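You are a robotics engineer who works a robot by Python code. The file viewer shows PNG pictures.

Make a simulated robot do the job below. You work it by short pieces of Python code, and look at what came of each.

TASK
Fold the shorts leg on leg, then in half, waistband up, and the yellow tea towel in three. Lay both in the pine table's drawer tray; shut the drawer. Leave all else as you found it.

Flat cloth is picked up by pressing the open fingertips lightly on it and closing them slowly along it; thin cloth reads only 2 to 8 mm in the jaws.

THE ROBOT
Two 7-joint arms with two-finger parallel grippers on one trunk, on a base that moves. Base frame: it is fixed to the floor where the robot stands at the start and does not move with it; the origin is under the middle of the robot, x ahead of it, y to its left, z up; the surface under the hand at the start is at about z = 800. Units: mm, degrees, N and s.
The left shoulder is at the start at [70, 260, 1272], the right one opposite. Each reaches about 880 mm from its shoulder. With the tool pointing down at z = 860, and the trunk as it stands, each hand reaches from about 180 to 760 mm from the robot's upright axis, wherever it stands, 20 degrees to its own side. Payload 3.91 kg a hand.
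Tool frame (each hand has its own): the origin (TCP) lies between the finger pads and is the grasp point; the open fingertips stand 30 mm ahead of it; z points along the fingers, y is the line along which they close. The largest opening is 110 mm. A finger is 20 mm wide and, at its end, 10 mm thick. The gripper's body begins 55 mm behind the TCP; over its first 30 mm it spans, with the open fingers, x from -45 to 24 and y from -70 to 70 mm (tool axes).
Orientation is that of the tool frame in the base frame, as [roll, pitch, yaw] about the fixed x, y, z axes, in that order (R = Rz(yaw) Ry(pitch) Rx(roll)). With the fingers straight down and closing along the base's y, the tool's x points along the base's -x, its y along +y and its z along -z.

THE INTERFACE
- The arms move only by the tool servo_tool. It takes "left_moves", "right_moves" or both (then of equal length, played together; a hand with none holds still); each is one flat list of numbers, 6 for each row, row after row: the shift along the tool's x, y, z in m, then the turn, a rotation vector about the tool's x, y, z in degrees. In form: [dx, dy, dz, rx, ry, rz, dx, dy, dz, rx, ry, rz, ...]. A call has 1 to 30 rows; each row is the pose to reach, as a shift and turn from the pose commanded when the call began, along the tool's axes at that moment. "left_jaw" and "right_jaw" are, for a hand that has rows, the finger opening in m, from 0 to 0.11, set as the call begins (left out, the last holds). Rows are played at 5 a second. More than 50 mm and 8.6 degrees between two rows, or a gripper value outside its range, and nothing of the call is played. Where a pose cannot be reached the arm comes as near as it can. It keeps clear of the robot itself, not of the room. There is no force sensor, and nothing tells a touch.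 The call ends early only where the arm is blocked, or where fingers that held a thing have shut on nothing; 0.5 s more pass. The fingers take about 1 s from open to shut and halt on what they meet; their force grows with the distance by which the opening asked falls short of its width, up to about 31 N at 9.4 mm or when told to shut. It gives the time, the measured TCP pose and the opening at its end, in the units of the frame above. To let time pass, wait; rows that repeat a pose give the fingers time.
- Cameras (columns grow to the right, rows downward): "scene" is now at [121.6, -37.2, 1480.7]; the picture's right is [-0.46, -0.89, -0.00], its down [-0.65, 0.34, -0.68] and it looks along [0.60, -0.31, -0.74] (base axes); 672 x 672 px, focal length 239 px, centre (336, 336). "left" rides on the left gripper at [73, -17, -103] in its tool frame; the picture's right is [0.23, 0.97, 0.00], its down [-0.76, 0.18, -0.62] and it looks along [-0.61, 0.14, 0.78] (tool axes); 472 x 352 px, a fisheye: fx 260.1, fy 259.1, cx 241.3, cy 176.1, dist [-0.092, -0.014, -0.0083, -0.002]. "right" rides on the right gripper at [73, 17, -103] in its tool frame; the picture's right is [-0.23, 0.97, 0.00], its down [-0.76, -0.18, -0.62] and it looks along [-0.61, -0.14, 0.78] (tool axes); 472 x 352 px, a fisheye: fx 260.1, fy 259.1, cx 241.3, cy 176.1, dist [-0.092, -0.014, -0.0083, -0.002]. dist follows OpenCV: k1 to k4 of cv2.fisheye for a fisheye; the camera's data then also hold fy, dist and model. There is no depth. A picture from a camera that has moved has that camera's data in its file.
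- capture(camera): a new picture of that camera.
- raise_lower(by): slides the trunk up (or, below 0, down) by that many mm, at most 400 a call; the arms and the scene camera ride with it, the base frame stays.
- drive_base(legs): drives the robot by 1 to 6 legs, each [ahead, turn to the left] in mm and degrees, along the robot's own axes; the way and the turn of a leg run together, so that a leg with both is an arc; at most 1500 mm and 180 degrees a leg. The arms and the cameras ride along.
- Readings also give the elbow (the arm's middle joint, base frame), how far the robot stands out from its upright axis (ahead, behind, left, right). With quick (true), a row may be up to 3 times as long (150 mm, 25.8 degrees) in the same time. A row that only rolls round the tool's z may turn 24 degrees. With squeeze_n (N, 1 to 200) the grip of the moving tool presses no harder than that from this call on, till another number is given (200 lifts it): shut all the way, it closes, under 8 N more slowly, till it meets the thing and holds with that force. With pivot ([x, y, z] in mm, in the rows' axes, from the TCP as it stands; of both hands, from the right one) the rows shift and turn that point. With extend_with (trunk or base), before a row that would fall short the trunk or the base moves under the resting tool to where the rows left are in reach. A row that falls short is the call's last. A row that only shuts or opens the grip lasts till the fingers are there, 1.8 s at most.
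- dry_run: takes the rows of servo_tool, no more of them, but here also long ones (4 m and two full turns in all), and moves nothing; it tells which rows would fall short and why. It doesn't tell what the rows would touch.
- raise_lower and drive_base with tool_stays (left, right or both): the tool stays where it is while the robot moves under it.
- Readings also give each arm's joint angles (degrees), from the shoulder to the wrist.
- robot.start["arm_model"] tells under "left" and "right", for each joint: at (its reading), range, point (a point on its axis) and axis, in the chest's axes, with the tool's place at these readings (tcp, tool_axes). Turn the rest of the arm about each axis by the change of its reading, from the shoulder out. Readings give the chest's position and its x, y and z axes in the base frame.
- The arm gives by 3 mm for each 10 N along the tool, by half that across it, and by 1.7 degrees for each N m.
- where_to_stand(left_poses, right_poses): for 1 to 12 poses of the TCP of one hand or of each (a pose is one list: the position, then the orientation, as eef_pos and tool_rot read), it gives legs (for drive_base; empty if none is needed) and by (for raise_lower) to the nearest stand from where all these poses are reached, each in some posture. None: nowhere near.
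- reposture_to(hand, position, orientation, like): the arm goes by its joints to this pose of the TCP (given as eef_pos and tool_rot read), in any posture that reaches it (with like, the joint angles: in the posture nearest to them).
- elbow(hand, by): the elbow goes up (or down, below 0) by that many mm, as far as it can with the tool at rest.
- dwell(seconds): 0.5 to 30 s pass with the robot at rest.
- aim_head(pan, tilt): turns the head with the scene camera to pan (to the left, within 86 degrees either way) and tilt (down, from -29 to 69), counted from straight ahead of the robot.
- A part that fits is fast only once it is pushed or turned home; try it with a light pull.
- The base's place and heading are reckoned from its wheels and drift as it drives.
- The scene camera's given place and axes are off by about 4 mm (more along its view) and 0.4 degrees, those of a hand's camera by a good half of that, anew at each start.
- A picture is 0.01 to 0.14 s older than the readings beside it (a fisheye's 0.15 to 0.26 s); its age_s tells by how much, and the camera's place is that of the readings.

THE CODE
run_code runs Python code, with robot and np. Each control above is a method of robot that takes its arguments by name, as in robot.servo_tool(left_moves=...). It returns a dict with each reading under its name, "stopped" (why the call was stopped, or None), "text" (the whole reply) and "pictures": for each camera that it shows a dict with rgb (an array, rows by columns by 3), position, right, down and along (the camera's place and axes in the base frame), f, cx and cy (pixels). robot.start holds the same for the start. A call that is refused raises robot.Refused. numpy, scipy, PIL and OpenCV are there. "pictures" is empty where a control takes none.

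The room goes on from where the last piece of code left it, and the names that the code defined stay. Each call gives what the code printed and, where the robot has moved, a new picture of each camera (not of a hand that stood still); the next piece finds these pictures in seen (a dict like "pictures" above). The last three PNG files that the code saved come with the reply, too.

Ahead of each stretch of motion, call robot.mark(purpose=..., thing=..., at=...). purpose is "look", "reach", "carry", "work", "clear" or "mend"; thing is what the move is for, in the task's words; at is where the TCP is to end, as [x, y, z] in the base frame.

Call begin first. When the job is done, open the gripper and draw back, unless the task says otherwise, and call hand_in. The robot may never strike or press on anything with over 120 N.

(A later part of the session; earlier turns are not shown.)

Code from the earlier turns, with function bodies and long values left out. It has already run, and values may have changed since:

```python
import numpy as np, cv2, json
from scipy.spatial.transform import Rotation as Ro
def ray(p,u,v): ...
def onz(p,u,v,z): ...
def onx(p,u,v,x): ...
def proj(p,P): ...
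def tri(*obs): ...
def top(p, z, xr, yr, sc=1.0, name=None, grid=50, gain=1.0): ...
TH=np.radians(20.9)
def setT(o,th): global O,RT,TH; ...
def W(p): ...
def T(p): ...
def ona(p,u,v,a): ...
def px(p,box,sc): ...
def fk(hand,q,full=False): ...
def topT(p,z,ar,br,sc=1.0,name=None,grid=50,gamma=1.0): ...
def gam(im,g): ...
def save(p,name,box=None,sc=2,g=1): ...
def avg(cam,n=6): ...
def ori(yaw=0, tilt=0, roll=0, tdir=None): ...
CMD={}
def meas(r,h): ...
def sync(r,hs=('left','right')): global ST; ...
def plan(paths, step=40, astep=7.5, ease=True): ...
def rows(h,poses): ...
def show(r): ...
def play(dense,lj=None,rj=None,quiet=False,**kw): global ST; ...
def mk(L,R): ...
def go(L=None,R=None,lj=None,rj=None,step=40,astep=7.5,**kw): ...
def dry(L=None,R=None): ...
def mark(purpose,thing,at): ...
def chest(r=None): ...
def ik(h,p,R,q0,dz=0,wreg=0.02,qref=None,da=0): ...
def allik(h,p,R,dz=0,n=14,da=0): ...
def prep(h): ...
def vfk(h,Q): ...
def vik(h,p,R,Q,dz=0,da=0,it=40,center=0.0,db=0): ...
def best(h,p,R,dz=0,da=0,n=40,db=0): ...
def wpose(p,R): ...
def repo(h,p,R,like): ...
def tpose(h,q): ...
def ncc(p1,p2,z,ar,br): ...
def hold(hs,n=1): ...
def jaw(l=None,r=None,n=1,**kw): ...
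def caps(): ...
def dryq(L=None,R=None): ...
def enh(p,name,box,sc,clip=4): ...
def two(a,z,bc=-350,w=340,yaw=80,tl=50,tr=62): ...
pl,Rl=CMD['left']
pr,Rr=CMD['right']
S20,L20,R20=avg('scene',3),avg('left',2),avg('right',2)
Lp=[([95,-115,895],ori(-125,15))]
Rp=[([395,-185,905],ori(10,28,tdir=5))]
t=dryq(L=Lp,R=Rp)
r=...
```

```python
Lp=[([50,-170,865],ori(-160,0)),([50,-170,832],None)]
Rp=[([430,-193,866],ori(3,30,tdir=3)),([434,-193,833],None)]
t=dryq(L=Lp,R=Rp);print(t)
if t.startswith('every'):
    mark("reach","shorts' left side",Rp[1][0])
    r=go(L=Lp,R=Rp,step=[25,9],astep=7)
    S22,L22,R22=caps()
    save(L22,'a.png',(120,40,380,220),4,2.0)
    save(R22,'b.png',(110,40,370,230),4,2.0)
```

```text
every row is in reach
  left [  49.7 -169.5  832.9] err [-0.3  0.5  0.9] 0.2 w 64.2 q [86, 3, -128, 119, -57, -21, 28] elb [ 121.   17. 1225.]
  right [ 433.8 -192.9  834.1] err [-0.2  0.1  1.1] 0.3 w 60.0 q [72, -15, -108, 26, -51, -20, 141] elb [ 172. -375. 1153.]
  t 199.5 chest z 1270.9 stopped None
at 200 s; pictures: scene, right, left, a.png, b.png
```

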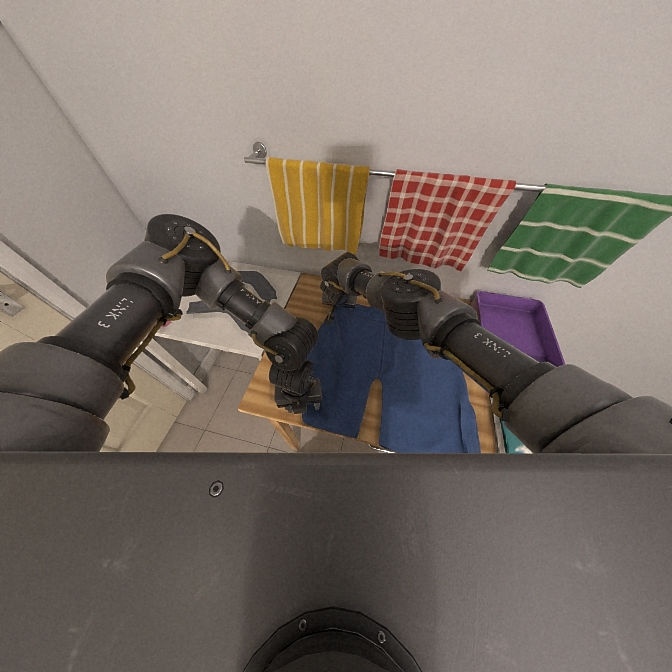

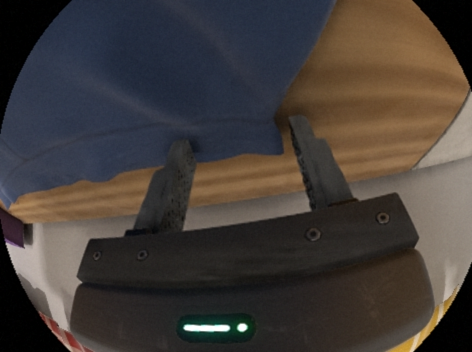

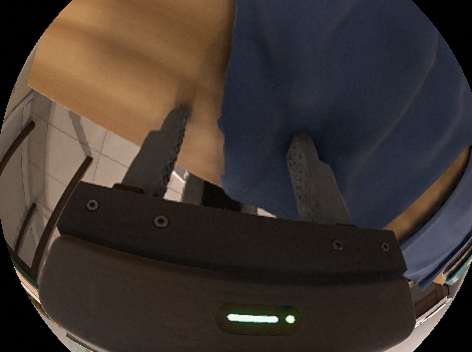

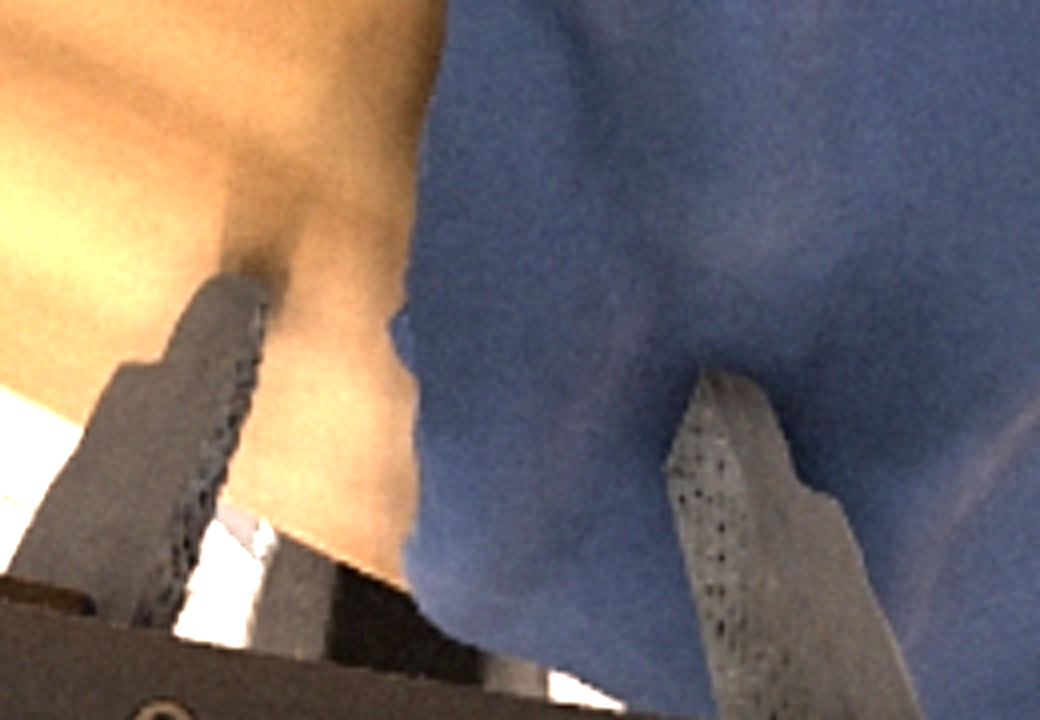

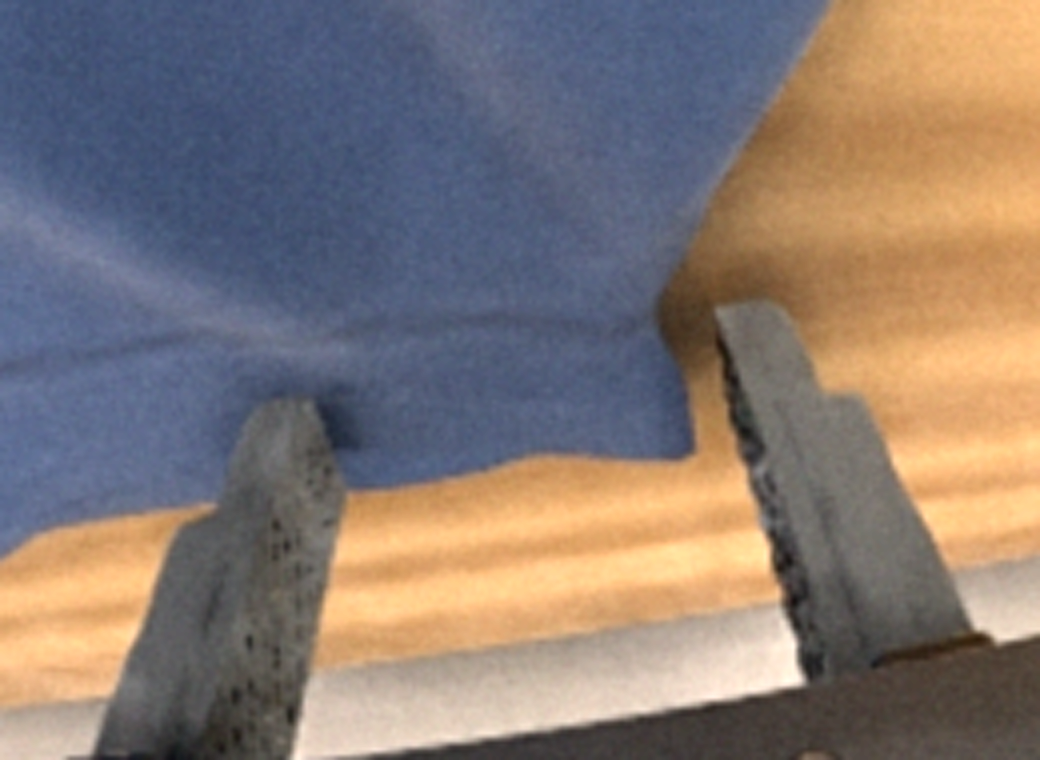

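```python
pl,Rl=CMD['left'];pr,Rr=CMD['right']
dense={'left':[(pl-[0,0,1.5],Rl)]*8,'right':[(pr-[0,0,1.5],Rr)]*8}
r=play(dense,lj=0,rj=0,squeeze_n=7)
r=jaw(l=0,r=0,squeeze_n=200)
S22,L22,R22=caps()
save(L22,'a.png',(120,40,380,220),4,2.0)
save(R22,'b.png',(110,40,370,230),4,2.0)
```

```text
left [  50.1 -170.8  832.6] err [ 0.1 -0.8  2.1] 0.4 w 13.3 q [85, 4, -127, 119, -58, -22, 27] elb [ 119.   21. 1219.]
  right [ 433.7 -193.6  834. ] err [-0.3 -0.6  2.5] 0.5 w 14.4 q [72, -15, -108, 25, -50, -20, 140] elb [ 170. -374. 1152.]
  t 203.6 chest z 1271.9 stopped None
  left [  50.2 -170.7  832.6] err [ 0.2 -0.7  2.1] 0.5 w 3.8 q [85, 4, -127, 119, -58, -22, 27] elb [ 119.   21. 1218.]
  right [ 433.3 -192.9  834.1] err [-0.7  0.1  2.6] 0.3 w 8.7 q [72, -15, -107, 25, -50, -20, 140] elb [ 169. -374. 1152.]
  t 204.9 chest z 1271.8 stopped None
at 207 s; pictures: scene, right, left, a.png, b.png
```

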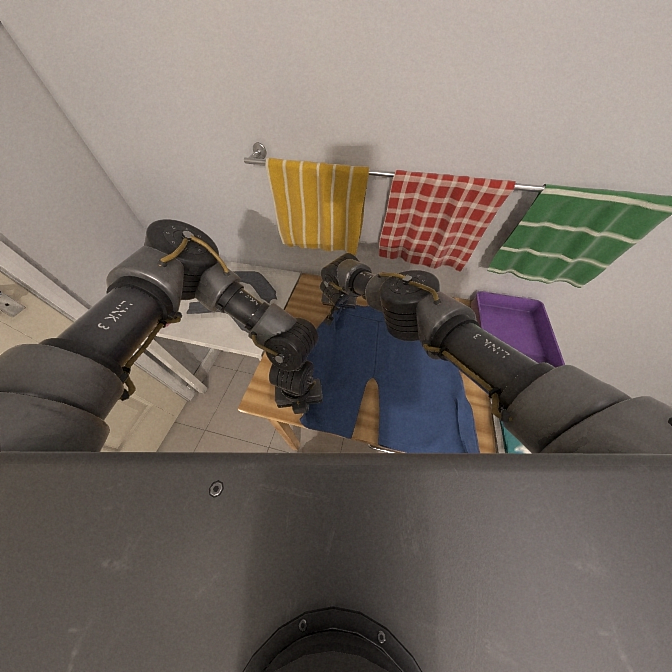

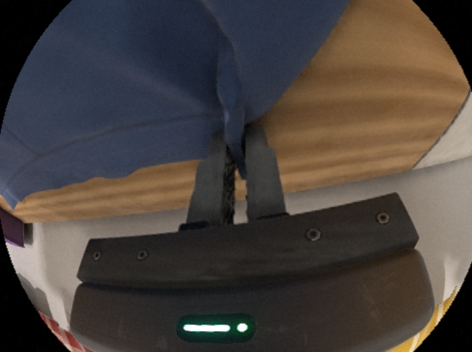

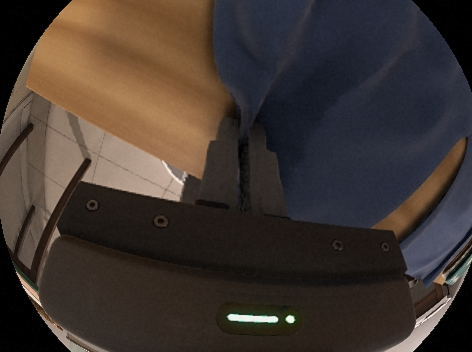

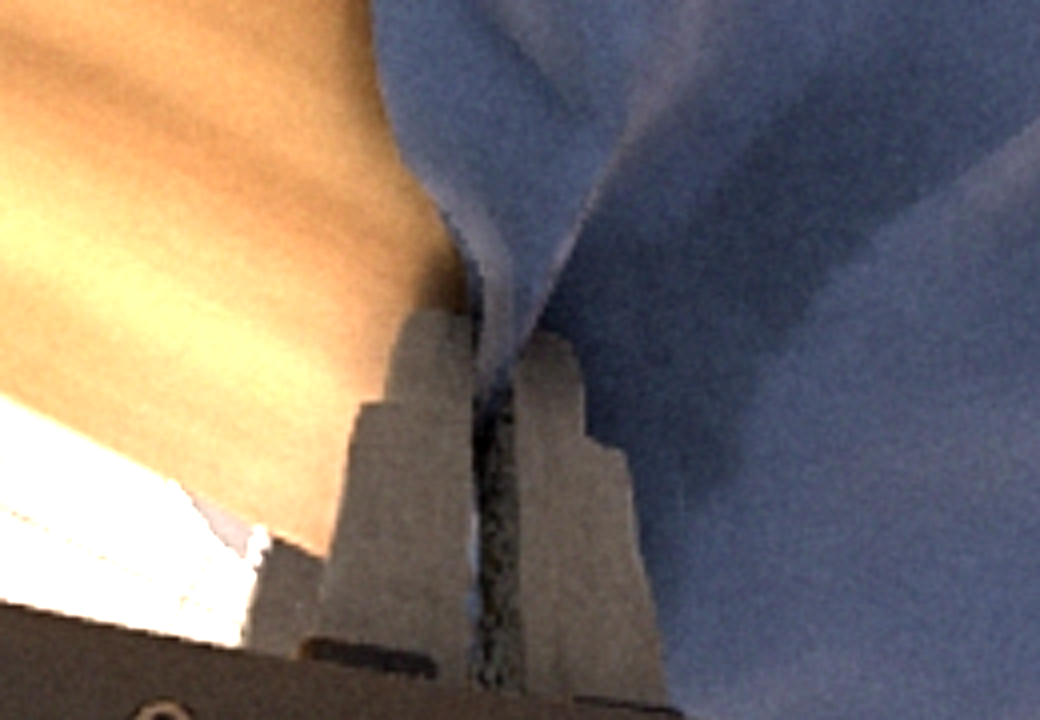

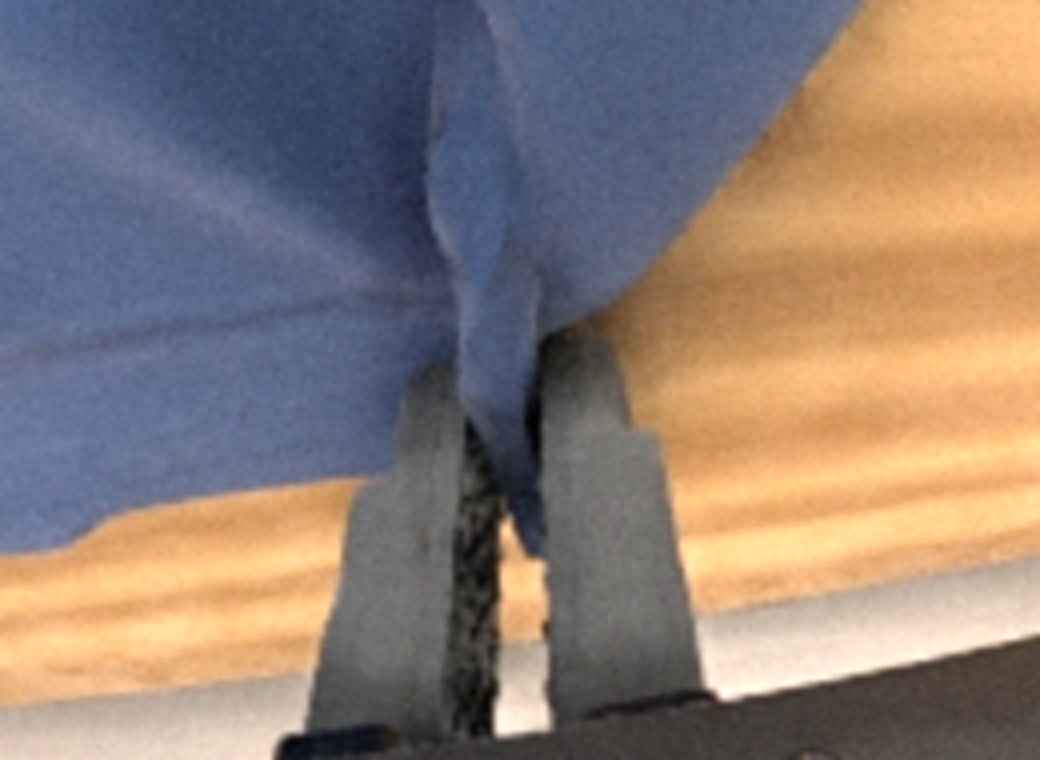

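```python
topT(S22,804,(-60,560),(-720,0),1.4,'a.png',50,1.3)
topT(R22,804,(300,540),(-560,-120),2.6,'b.png',25,1.5)
topT(L22,804,(-20,240),(-560,-100),2.5,'c.png',25,1.7)
```

```text
at 207 s; pictures: a.png, b.png, c.png
```

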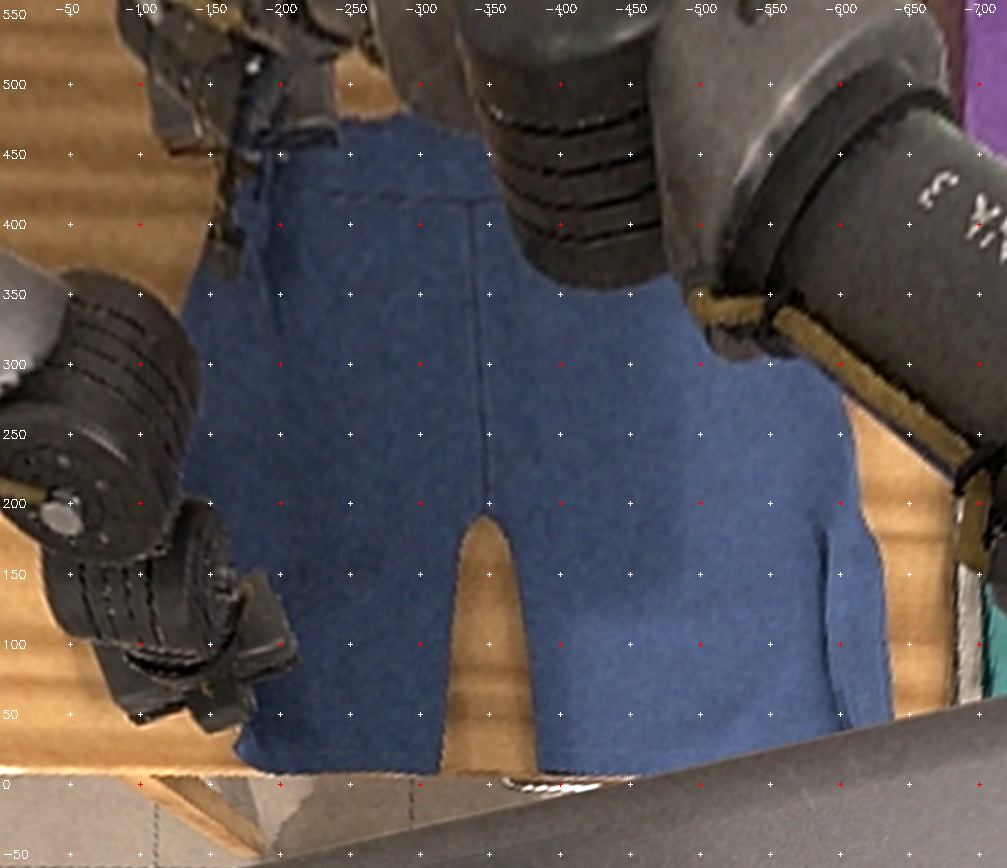

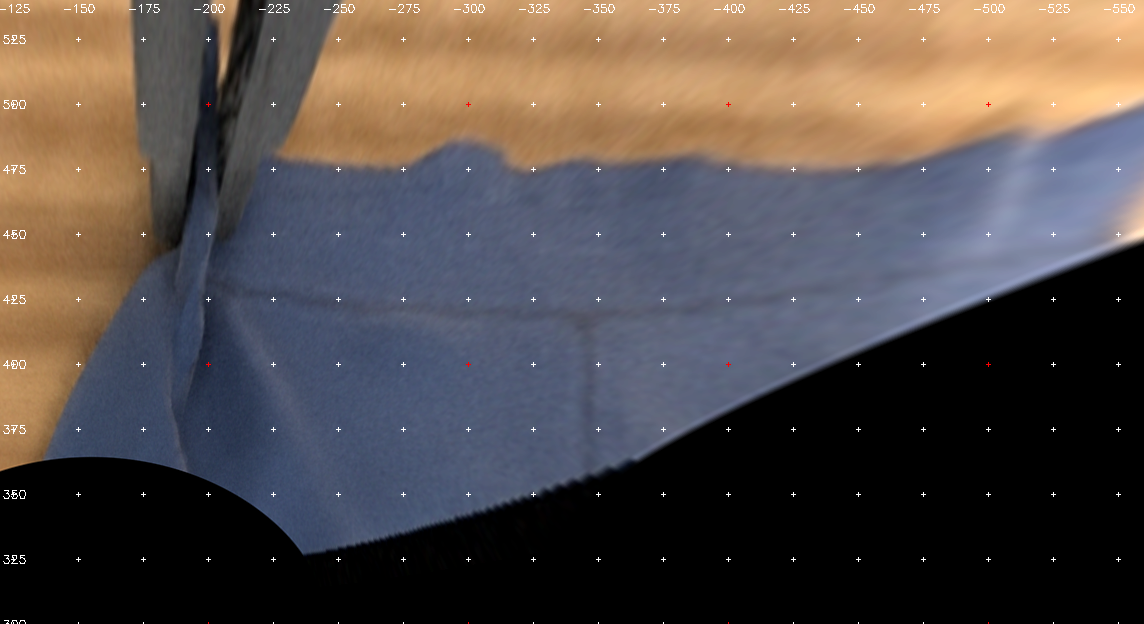

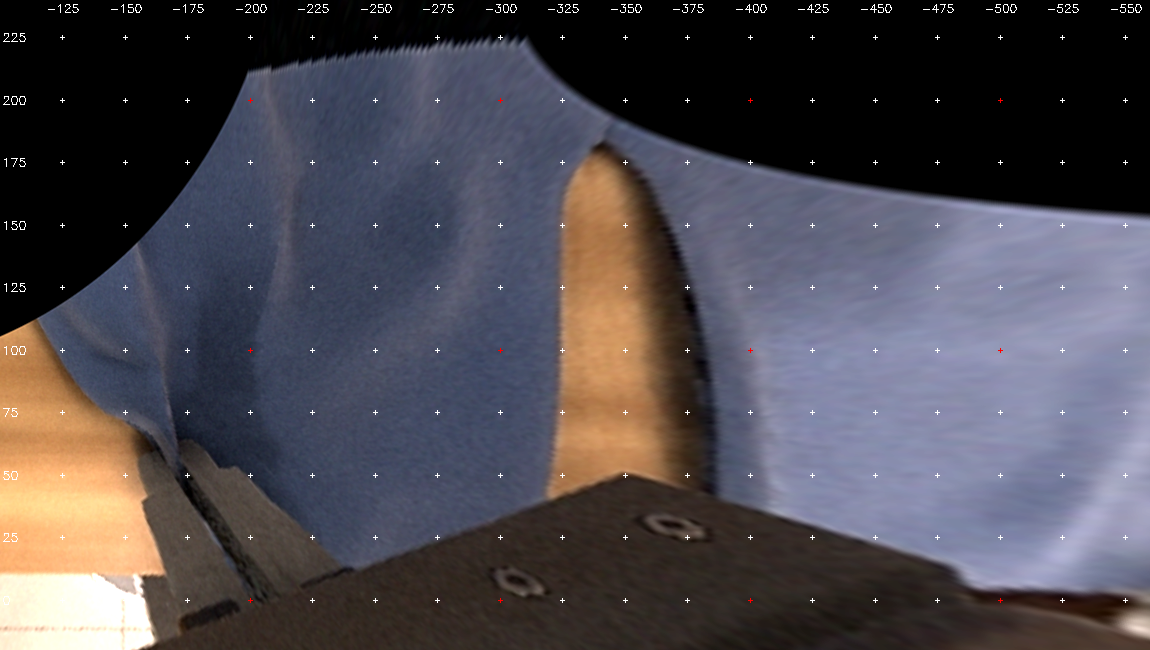

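```python
def tip(p,R): return (np.array(p,float)-30*R[:,2],R)
def rotw(ax,deg): return Ro.from_euler(ax,deg,degrees=True).as_matrix()
def arcL(th,tiltend=15):
    f=th/180;t=np.radians(th)
    # rotation about +a by +x deg sends down-pointing fingers toward +b
    R=rotw('x',-tiltend*min(1,f*2.5))@ori(-160-30*f,0)
    return tip([50+4*f,-350+178*np.cos(t),802+0.80*178*np.sin(t)+18*f],R)
def arcR(th):
    f=th/180;t=np.radians(th)
    R=rotw('x',30*max(0,f*2-1))@ori(3,30)
    return tip([449+11*f,-337+141*np.cos(t),808+0.80*141*np.sin(t)+12*f],R)
ths=[15,30,45,60,75,90,105,120,135,150,165,180]
for te in(10,25,40):
    print(te,dryq(L=[arcL(t,te) for t in ths],R=[arcR(t) for t in ths]))
```

```text
10 left hand would fall short: row 9, 10, 11, 12 (row 9: joint 2, 5 at its end (1 is at the shoulder); short by 39.0 mm and 2.0 degrees; no clear posture reaches the last po
25 left hand would fall short: row 12 (row 12: the arm would meet the robot's body; short by 31.0 mm and 2.0 degrees; the last pose is in reach with the trunk moved by -500.
40 every row is in reach
at 211 s; pictures: scene
```

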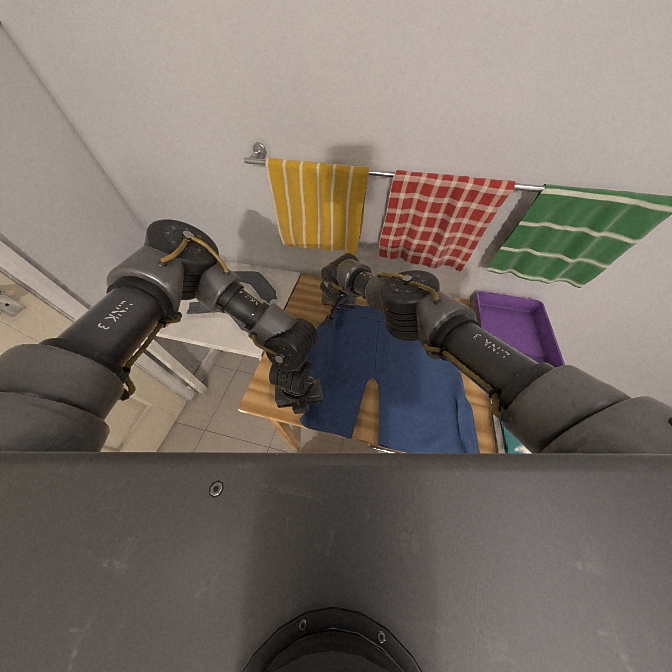

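```python
ths=[10,22,35,48,60,72,85,97,110]
Lp=[arcL(t,12) for t in ths];Rp=[arcR(t) for t in ths]
t=dryq(L=Lp,R=Rp);print(t)
if t.startswith('every'):
    mark("work","shorts, leg on leg",arcL(180)[0])
    r=go(L=Lp,R=Rp,step=22)
    r=robot.drive_base(legs=[[0,-22]],tool_stays='both');ST=r;show(r);sync(r)
    print(T([*r['robot x, y, heading'][:2],0]),r['robot x, y, heading'][2]-np.degrees(TH))
    S23,L23,R23=caps()
    save(S23,'a.png',(200,260,480,460),4,1.6)
```

```text
every row is in reach
  left [  52.7 -404.   975.9] err [ 0.3  0.6 -0.3] 0.2 w 3.4 q [100, -20, -106, 110, -58, -3, 28] elb [ 122. -142. 1321.]
  right [ 440.8 -389.4  946.8] err [ 0.1 -0.3 -0.2] 0.4 w 8.0 q [84, 28, -98, 86, -60, -30, 153] elb [ 240. -643. 1231.]
  t 216.0 chest z 1272.7 stopped None
  left [  52.9 -405.5  975.6] err [ 0.5 -0.8 -0.6] 0.5 w 3.4 q [100, -4, -110, 128, -60, -13, 50] elb [ 212. -205. 1329.]
  right [ 441.3 -392.9  946.3] err [ 0.6 -3.9 -0.7] 0.5 w 8.0 q [84, -7, -101, 50, -52, -16, 134] elb [ 147. -589. 1225.]
  t 220.4 chest z 1271.1 stopped None
[-259.43506858 -332.04762489    0.        ] -9.221156004025788
at 221 s; pictures: scene, right, left, a.png
```

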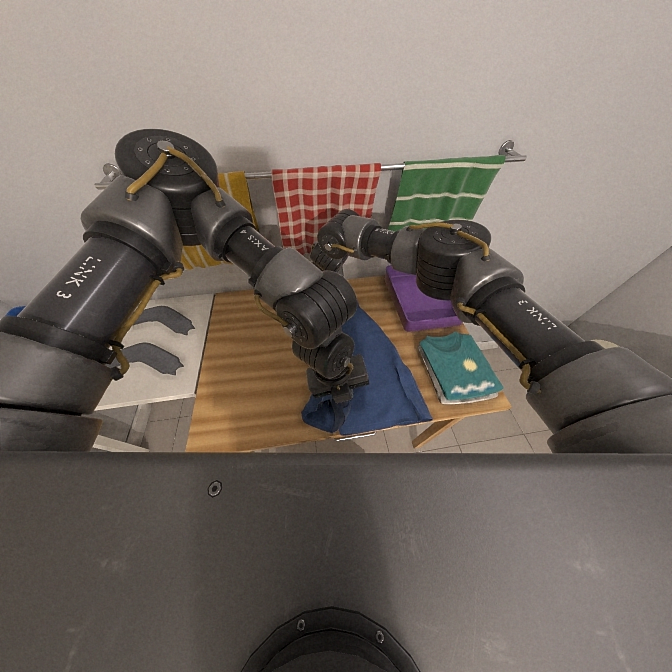

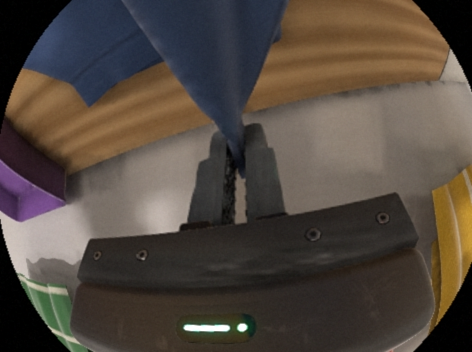

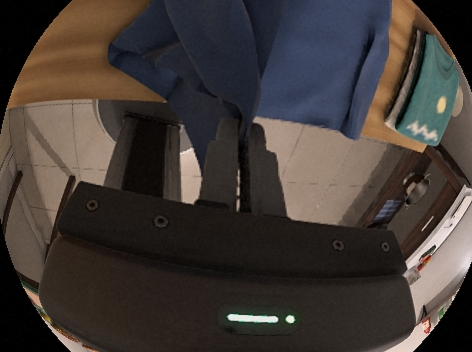

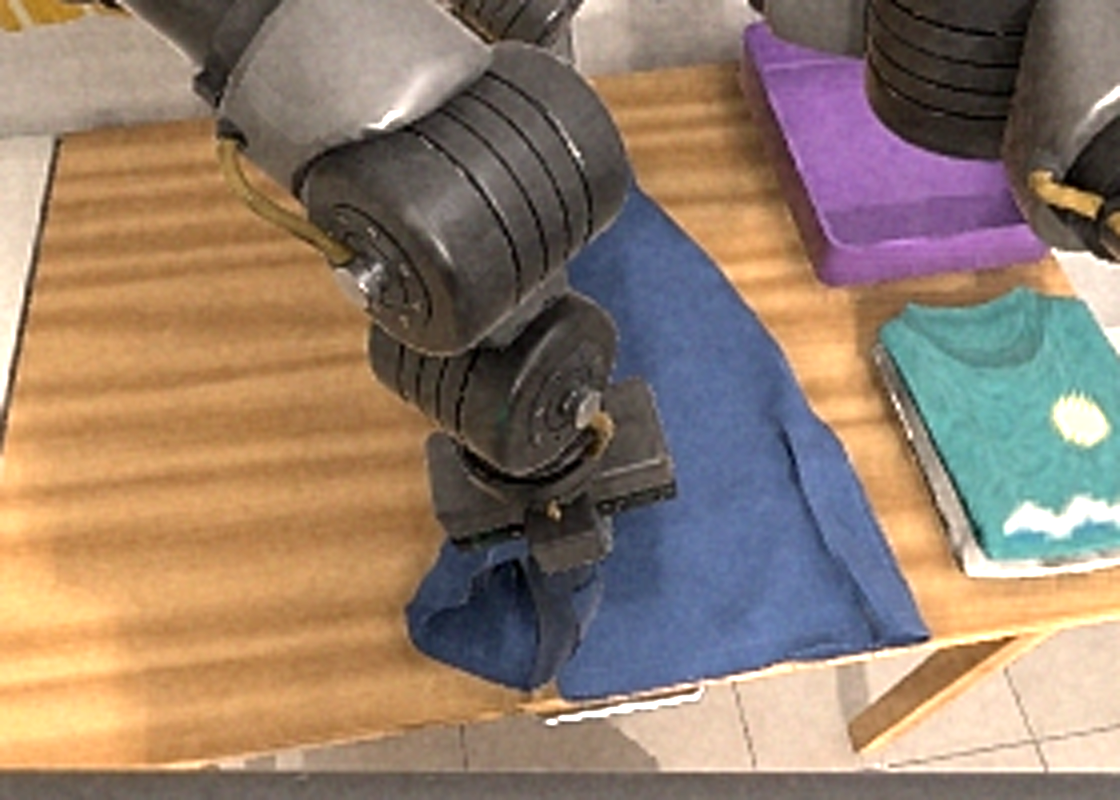

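```python
ths=[122,135,147,158,170,180]
Lp=[arcL(t,12) for t in ths];Rp=[arcR(t) for t in ths]
t=dryq(L=Lp,R=Rp);print(t)
if t.startswith('every'):
    r=go(L=Lp,R=Rp,step=20)
    S24,L24,R24=caps()
    save(S24,'a.png',(200,260,480,460),4,1.6)
    save(L24,'b.png',(60,0,420,220),3.2,2.0)
    save(R24,'c.png',(60,0,420,230),3.2,1.8)
```

```text
every row is in reach
  left [  54.4 -522.2  849.6] err [ 0.4 -0.4  0.3] 0.2 w 3.4 q [80, -18, -115, 94, -58, -17, 19] elb [ 172. -284. 1199.]
  right [ 444.4 -491.8  842.7] err [-0.6 -0.1  0.6] 0.3 w 8.0 q [69, 10, -98, 48, -26, 3, 122] elb [ 111. -696. 1131.]
  t 223.4 chest z 1270.7 stopped None
at 224 s; pictures: scene, right, left, a.png, b.png, c.png
```

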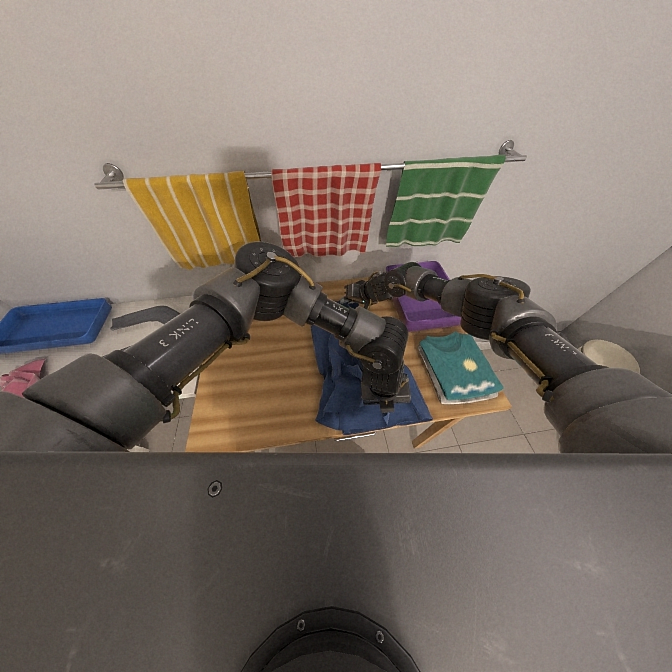

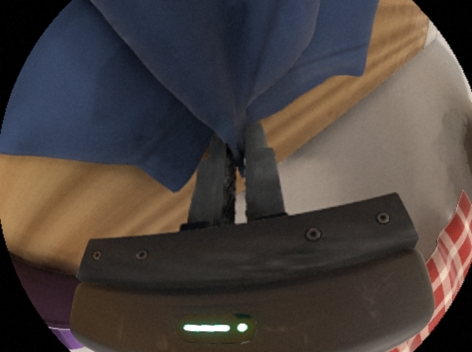

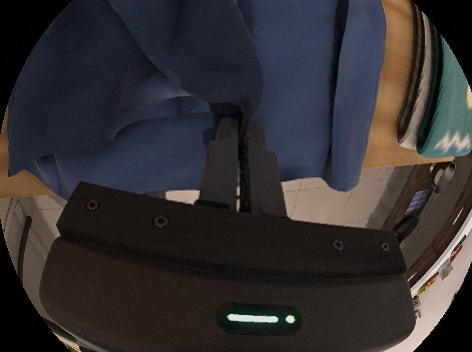

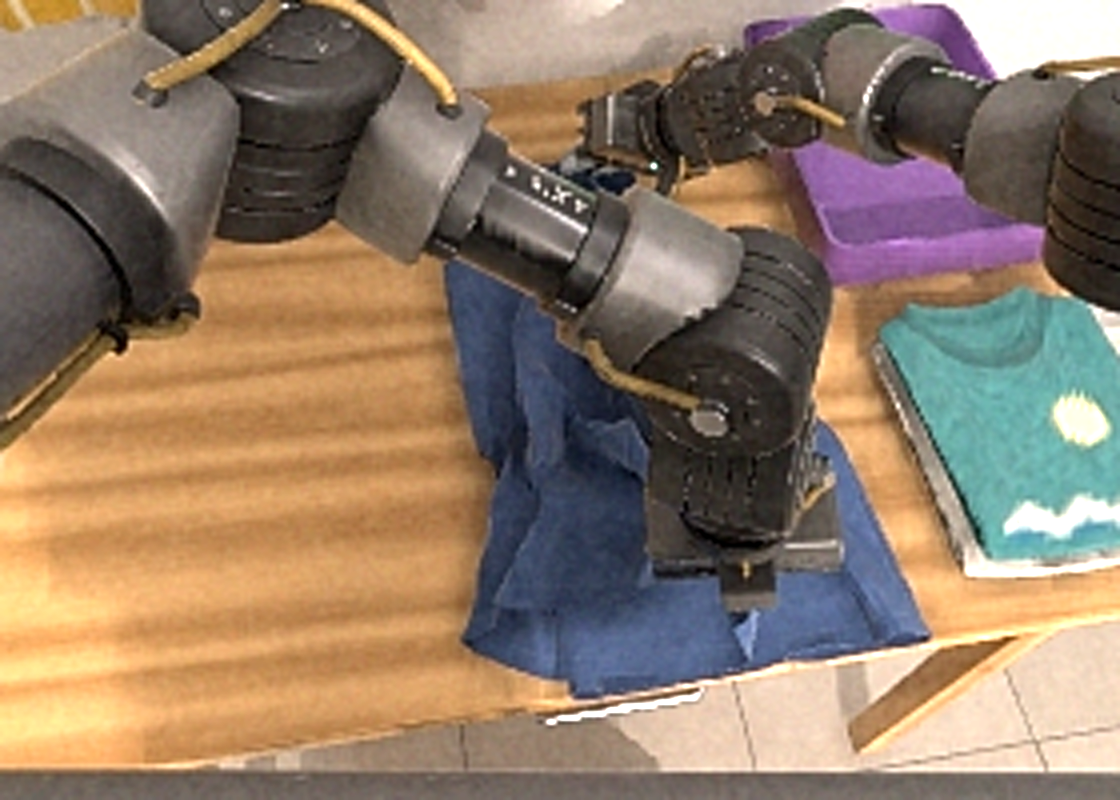

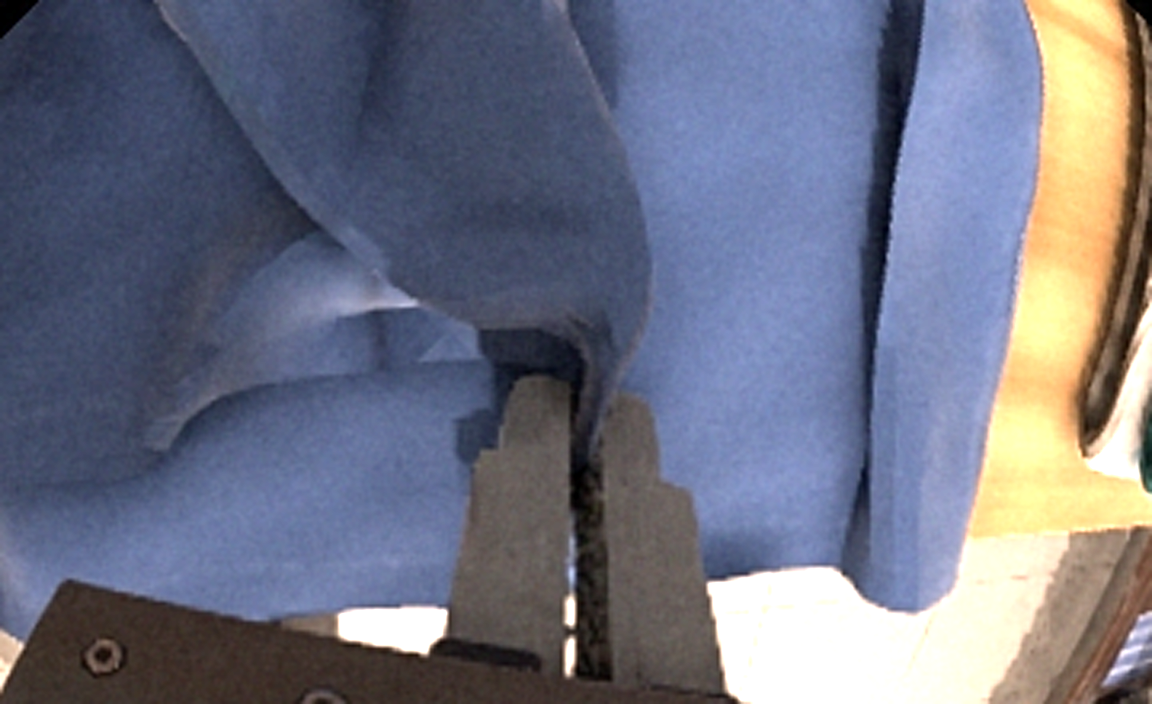

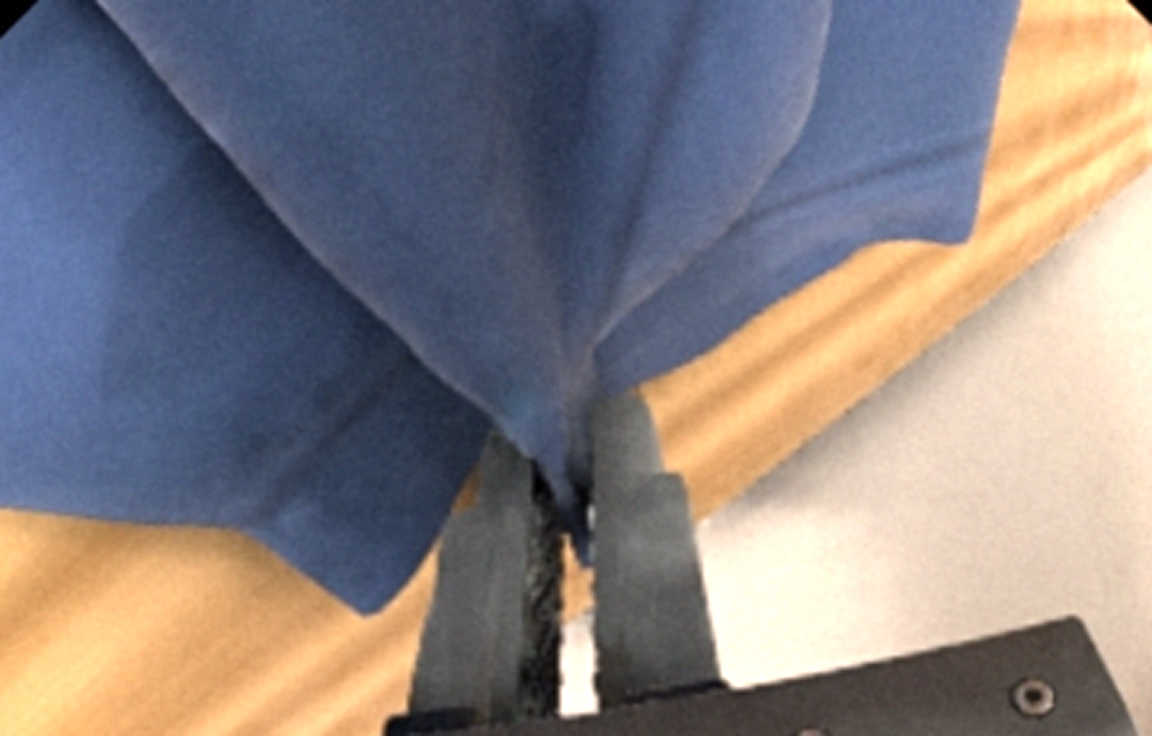

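```python
mark("clear","shorts",[70,-330,960])
jaw(l=36,quiet=True)
pl,Rl=CMD['left']
r=go(L=[(pl-Rl[:,2]*60,None),([75,-300,960],ori(-115,25))],step=[25,35])
S25,L25=avg('scene',4),avg('left',4)
topT(S25,812,(-30,520),(-700,-240),2.2,'a.png',50,1.7)
save(L25,'b.png',(60,0,420,220),3.2,2.0)
```

```text
left [  74.7 -300.1  959.9] err [-0.3 -0.1 -0.1] 0.2 w 35.3 q [85, 29, -102, 137, -58, -13, 85] elb [ 219.   12. 1234.]
  right [ 444.3 -492.   842.6] err [-0.7 -0.4  0.5] 0.3 w 3.8 q [69, 10, -98, 48, -26, 3, 122] elb [ 110. -697. 1131.]
  t 228.0 chest z 1270.5 stopped None
at 228 s; pictures: scene, right, left, a.png, b.png
```

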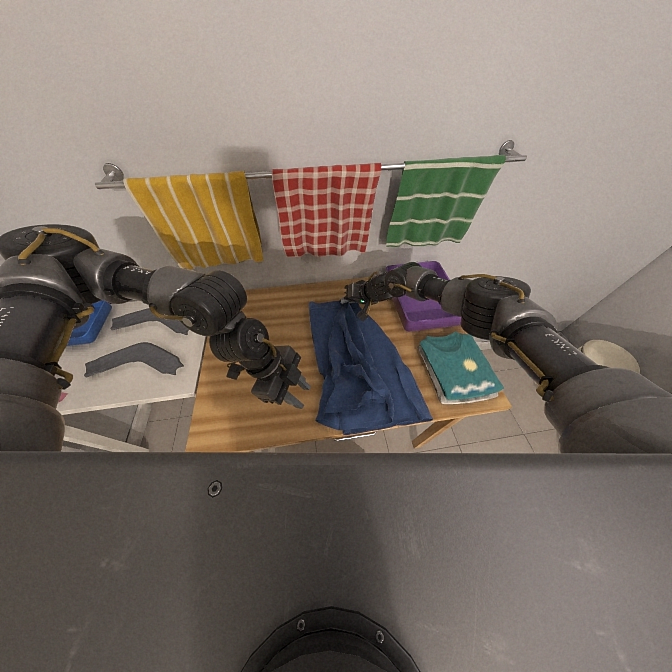

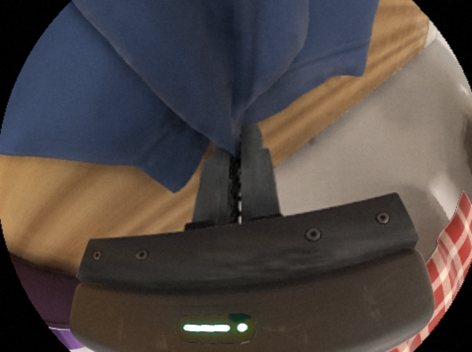

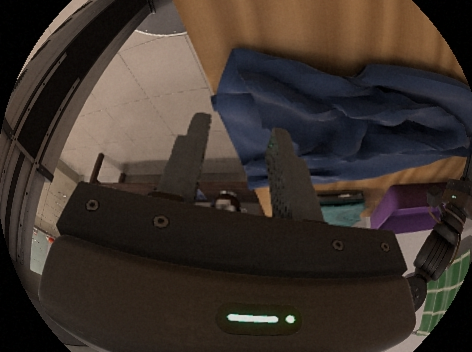

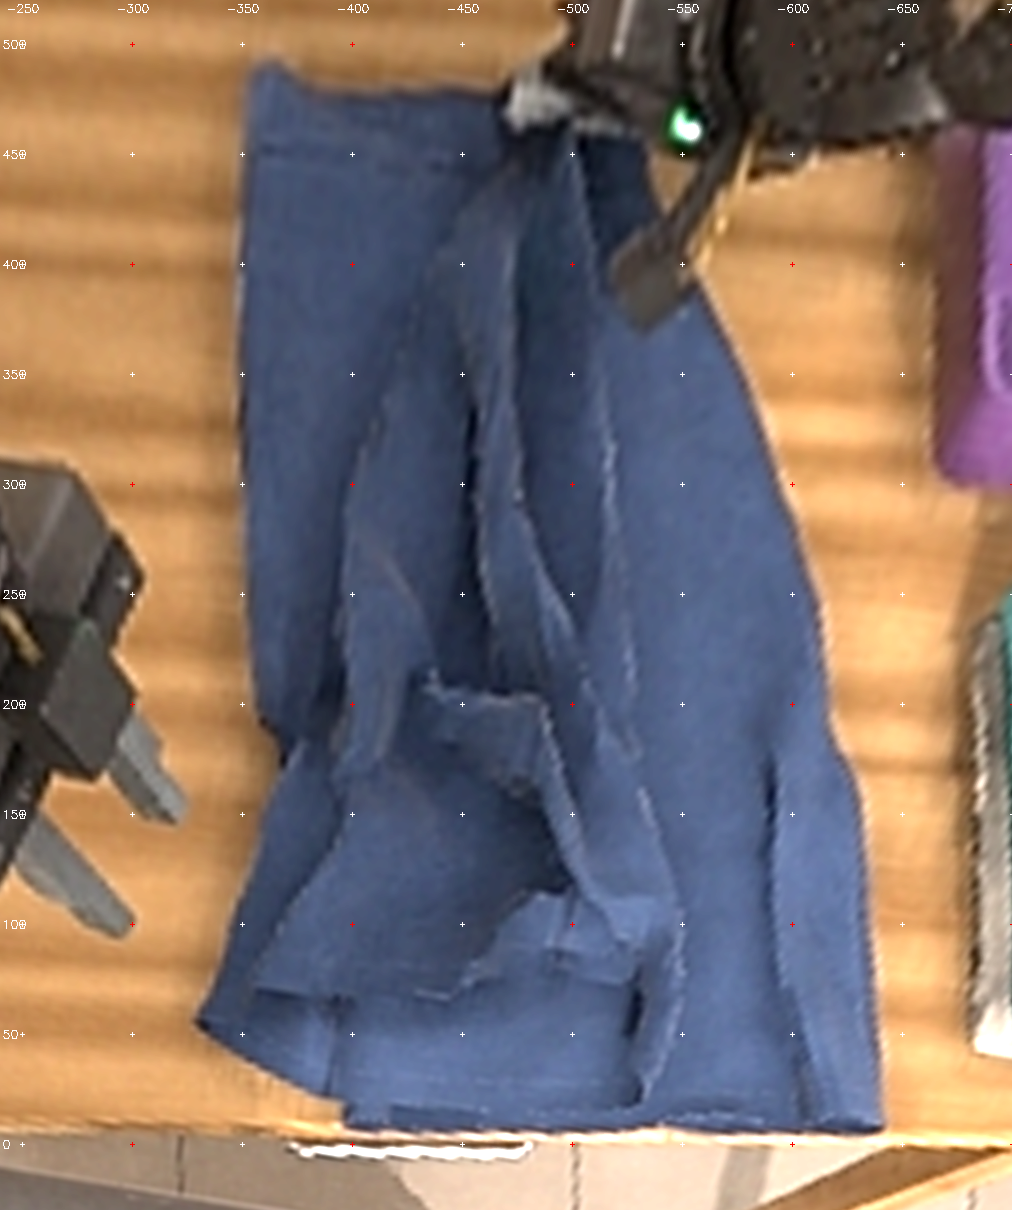

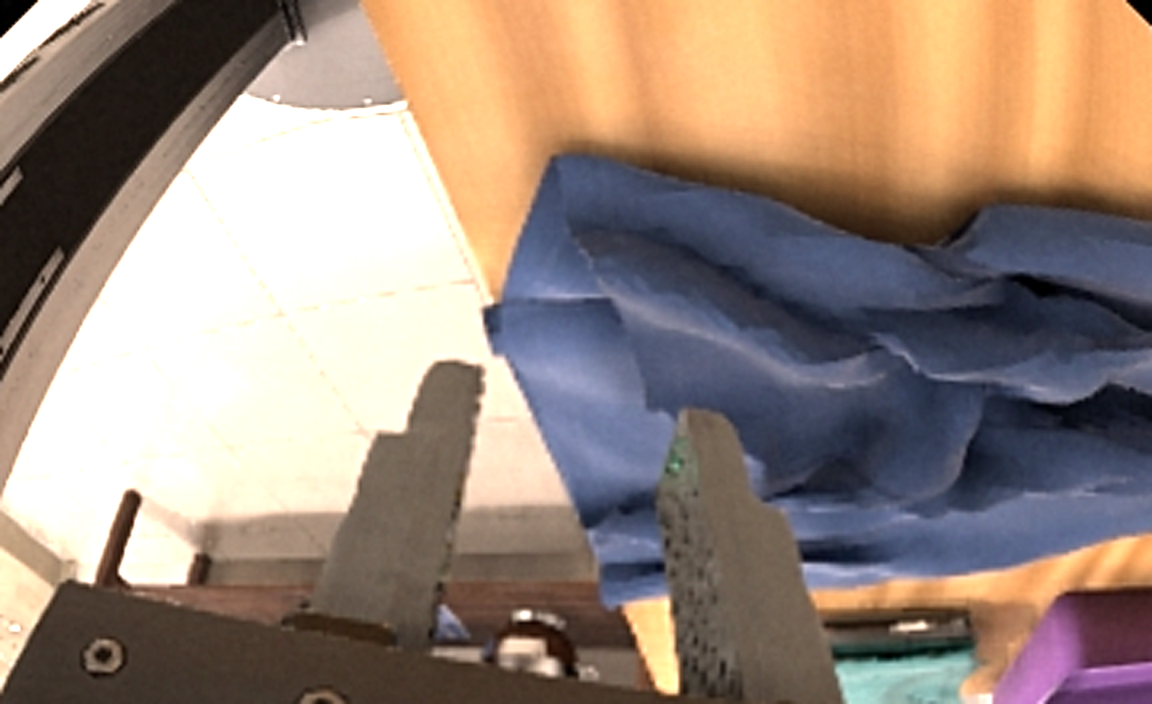

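```python
Lp=[([70,-480,905],rotw('x',-8)@ori(-175,0))]
t=dryq(L=Lp);print(t)
if t.startswith('every'):
    mark("mend","shorts' upper leg",Lp[0][0])
    r=go(L=Lp,lj=60,step=30)
    L26=avg('left',6)
    save(L26,'a.png',(110,0,370,200),4.5,2.2)
    enh(L26,'b.png',(110,0,370,200),4.5)
    topT(L26,815,(0,180),(-600,-380),5,'c.png',25,2.0)
```

```text
every row is in reach
  left [  70.2 -479.6  905. ] err [0.2 0.4 0. ] 0.1 w 59.7 q [87, -13, -109, 104, -66, -12, 39] elb [ 194. -258. 1242.]
  right [ 444.5 -491.1  842.5] err [-0.5  0.5  0.4] 0.3 w 3.8 q [69, 10, -98, 48, -26, 3, 122] elb [ 110. -695. 1132.]
  t 230.5 chest z 1271.9 stopped None
at 231 s; pictures: scene, left, a.png, b.png, c.png
```

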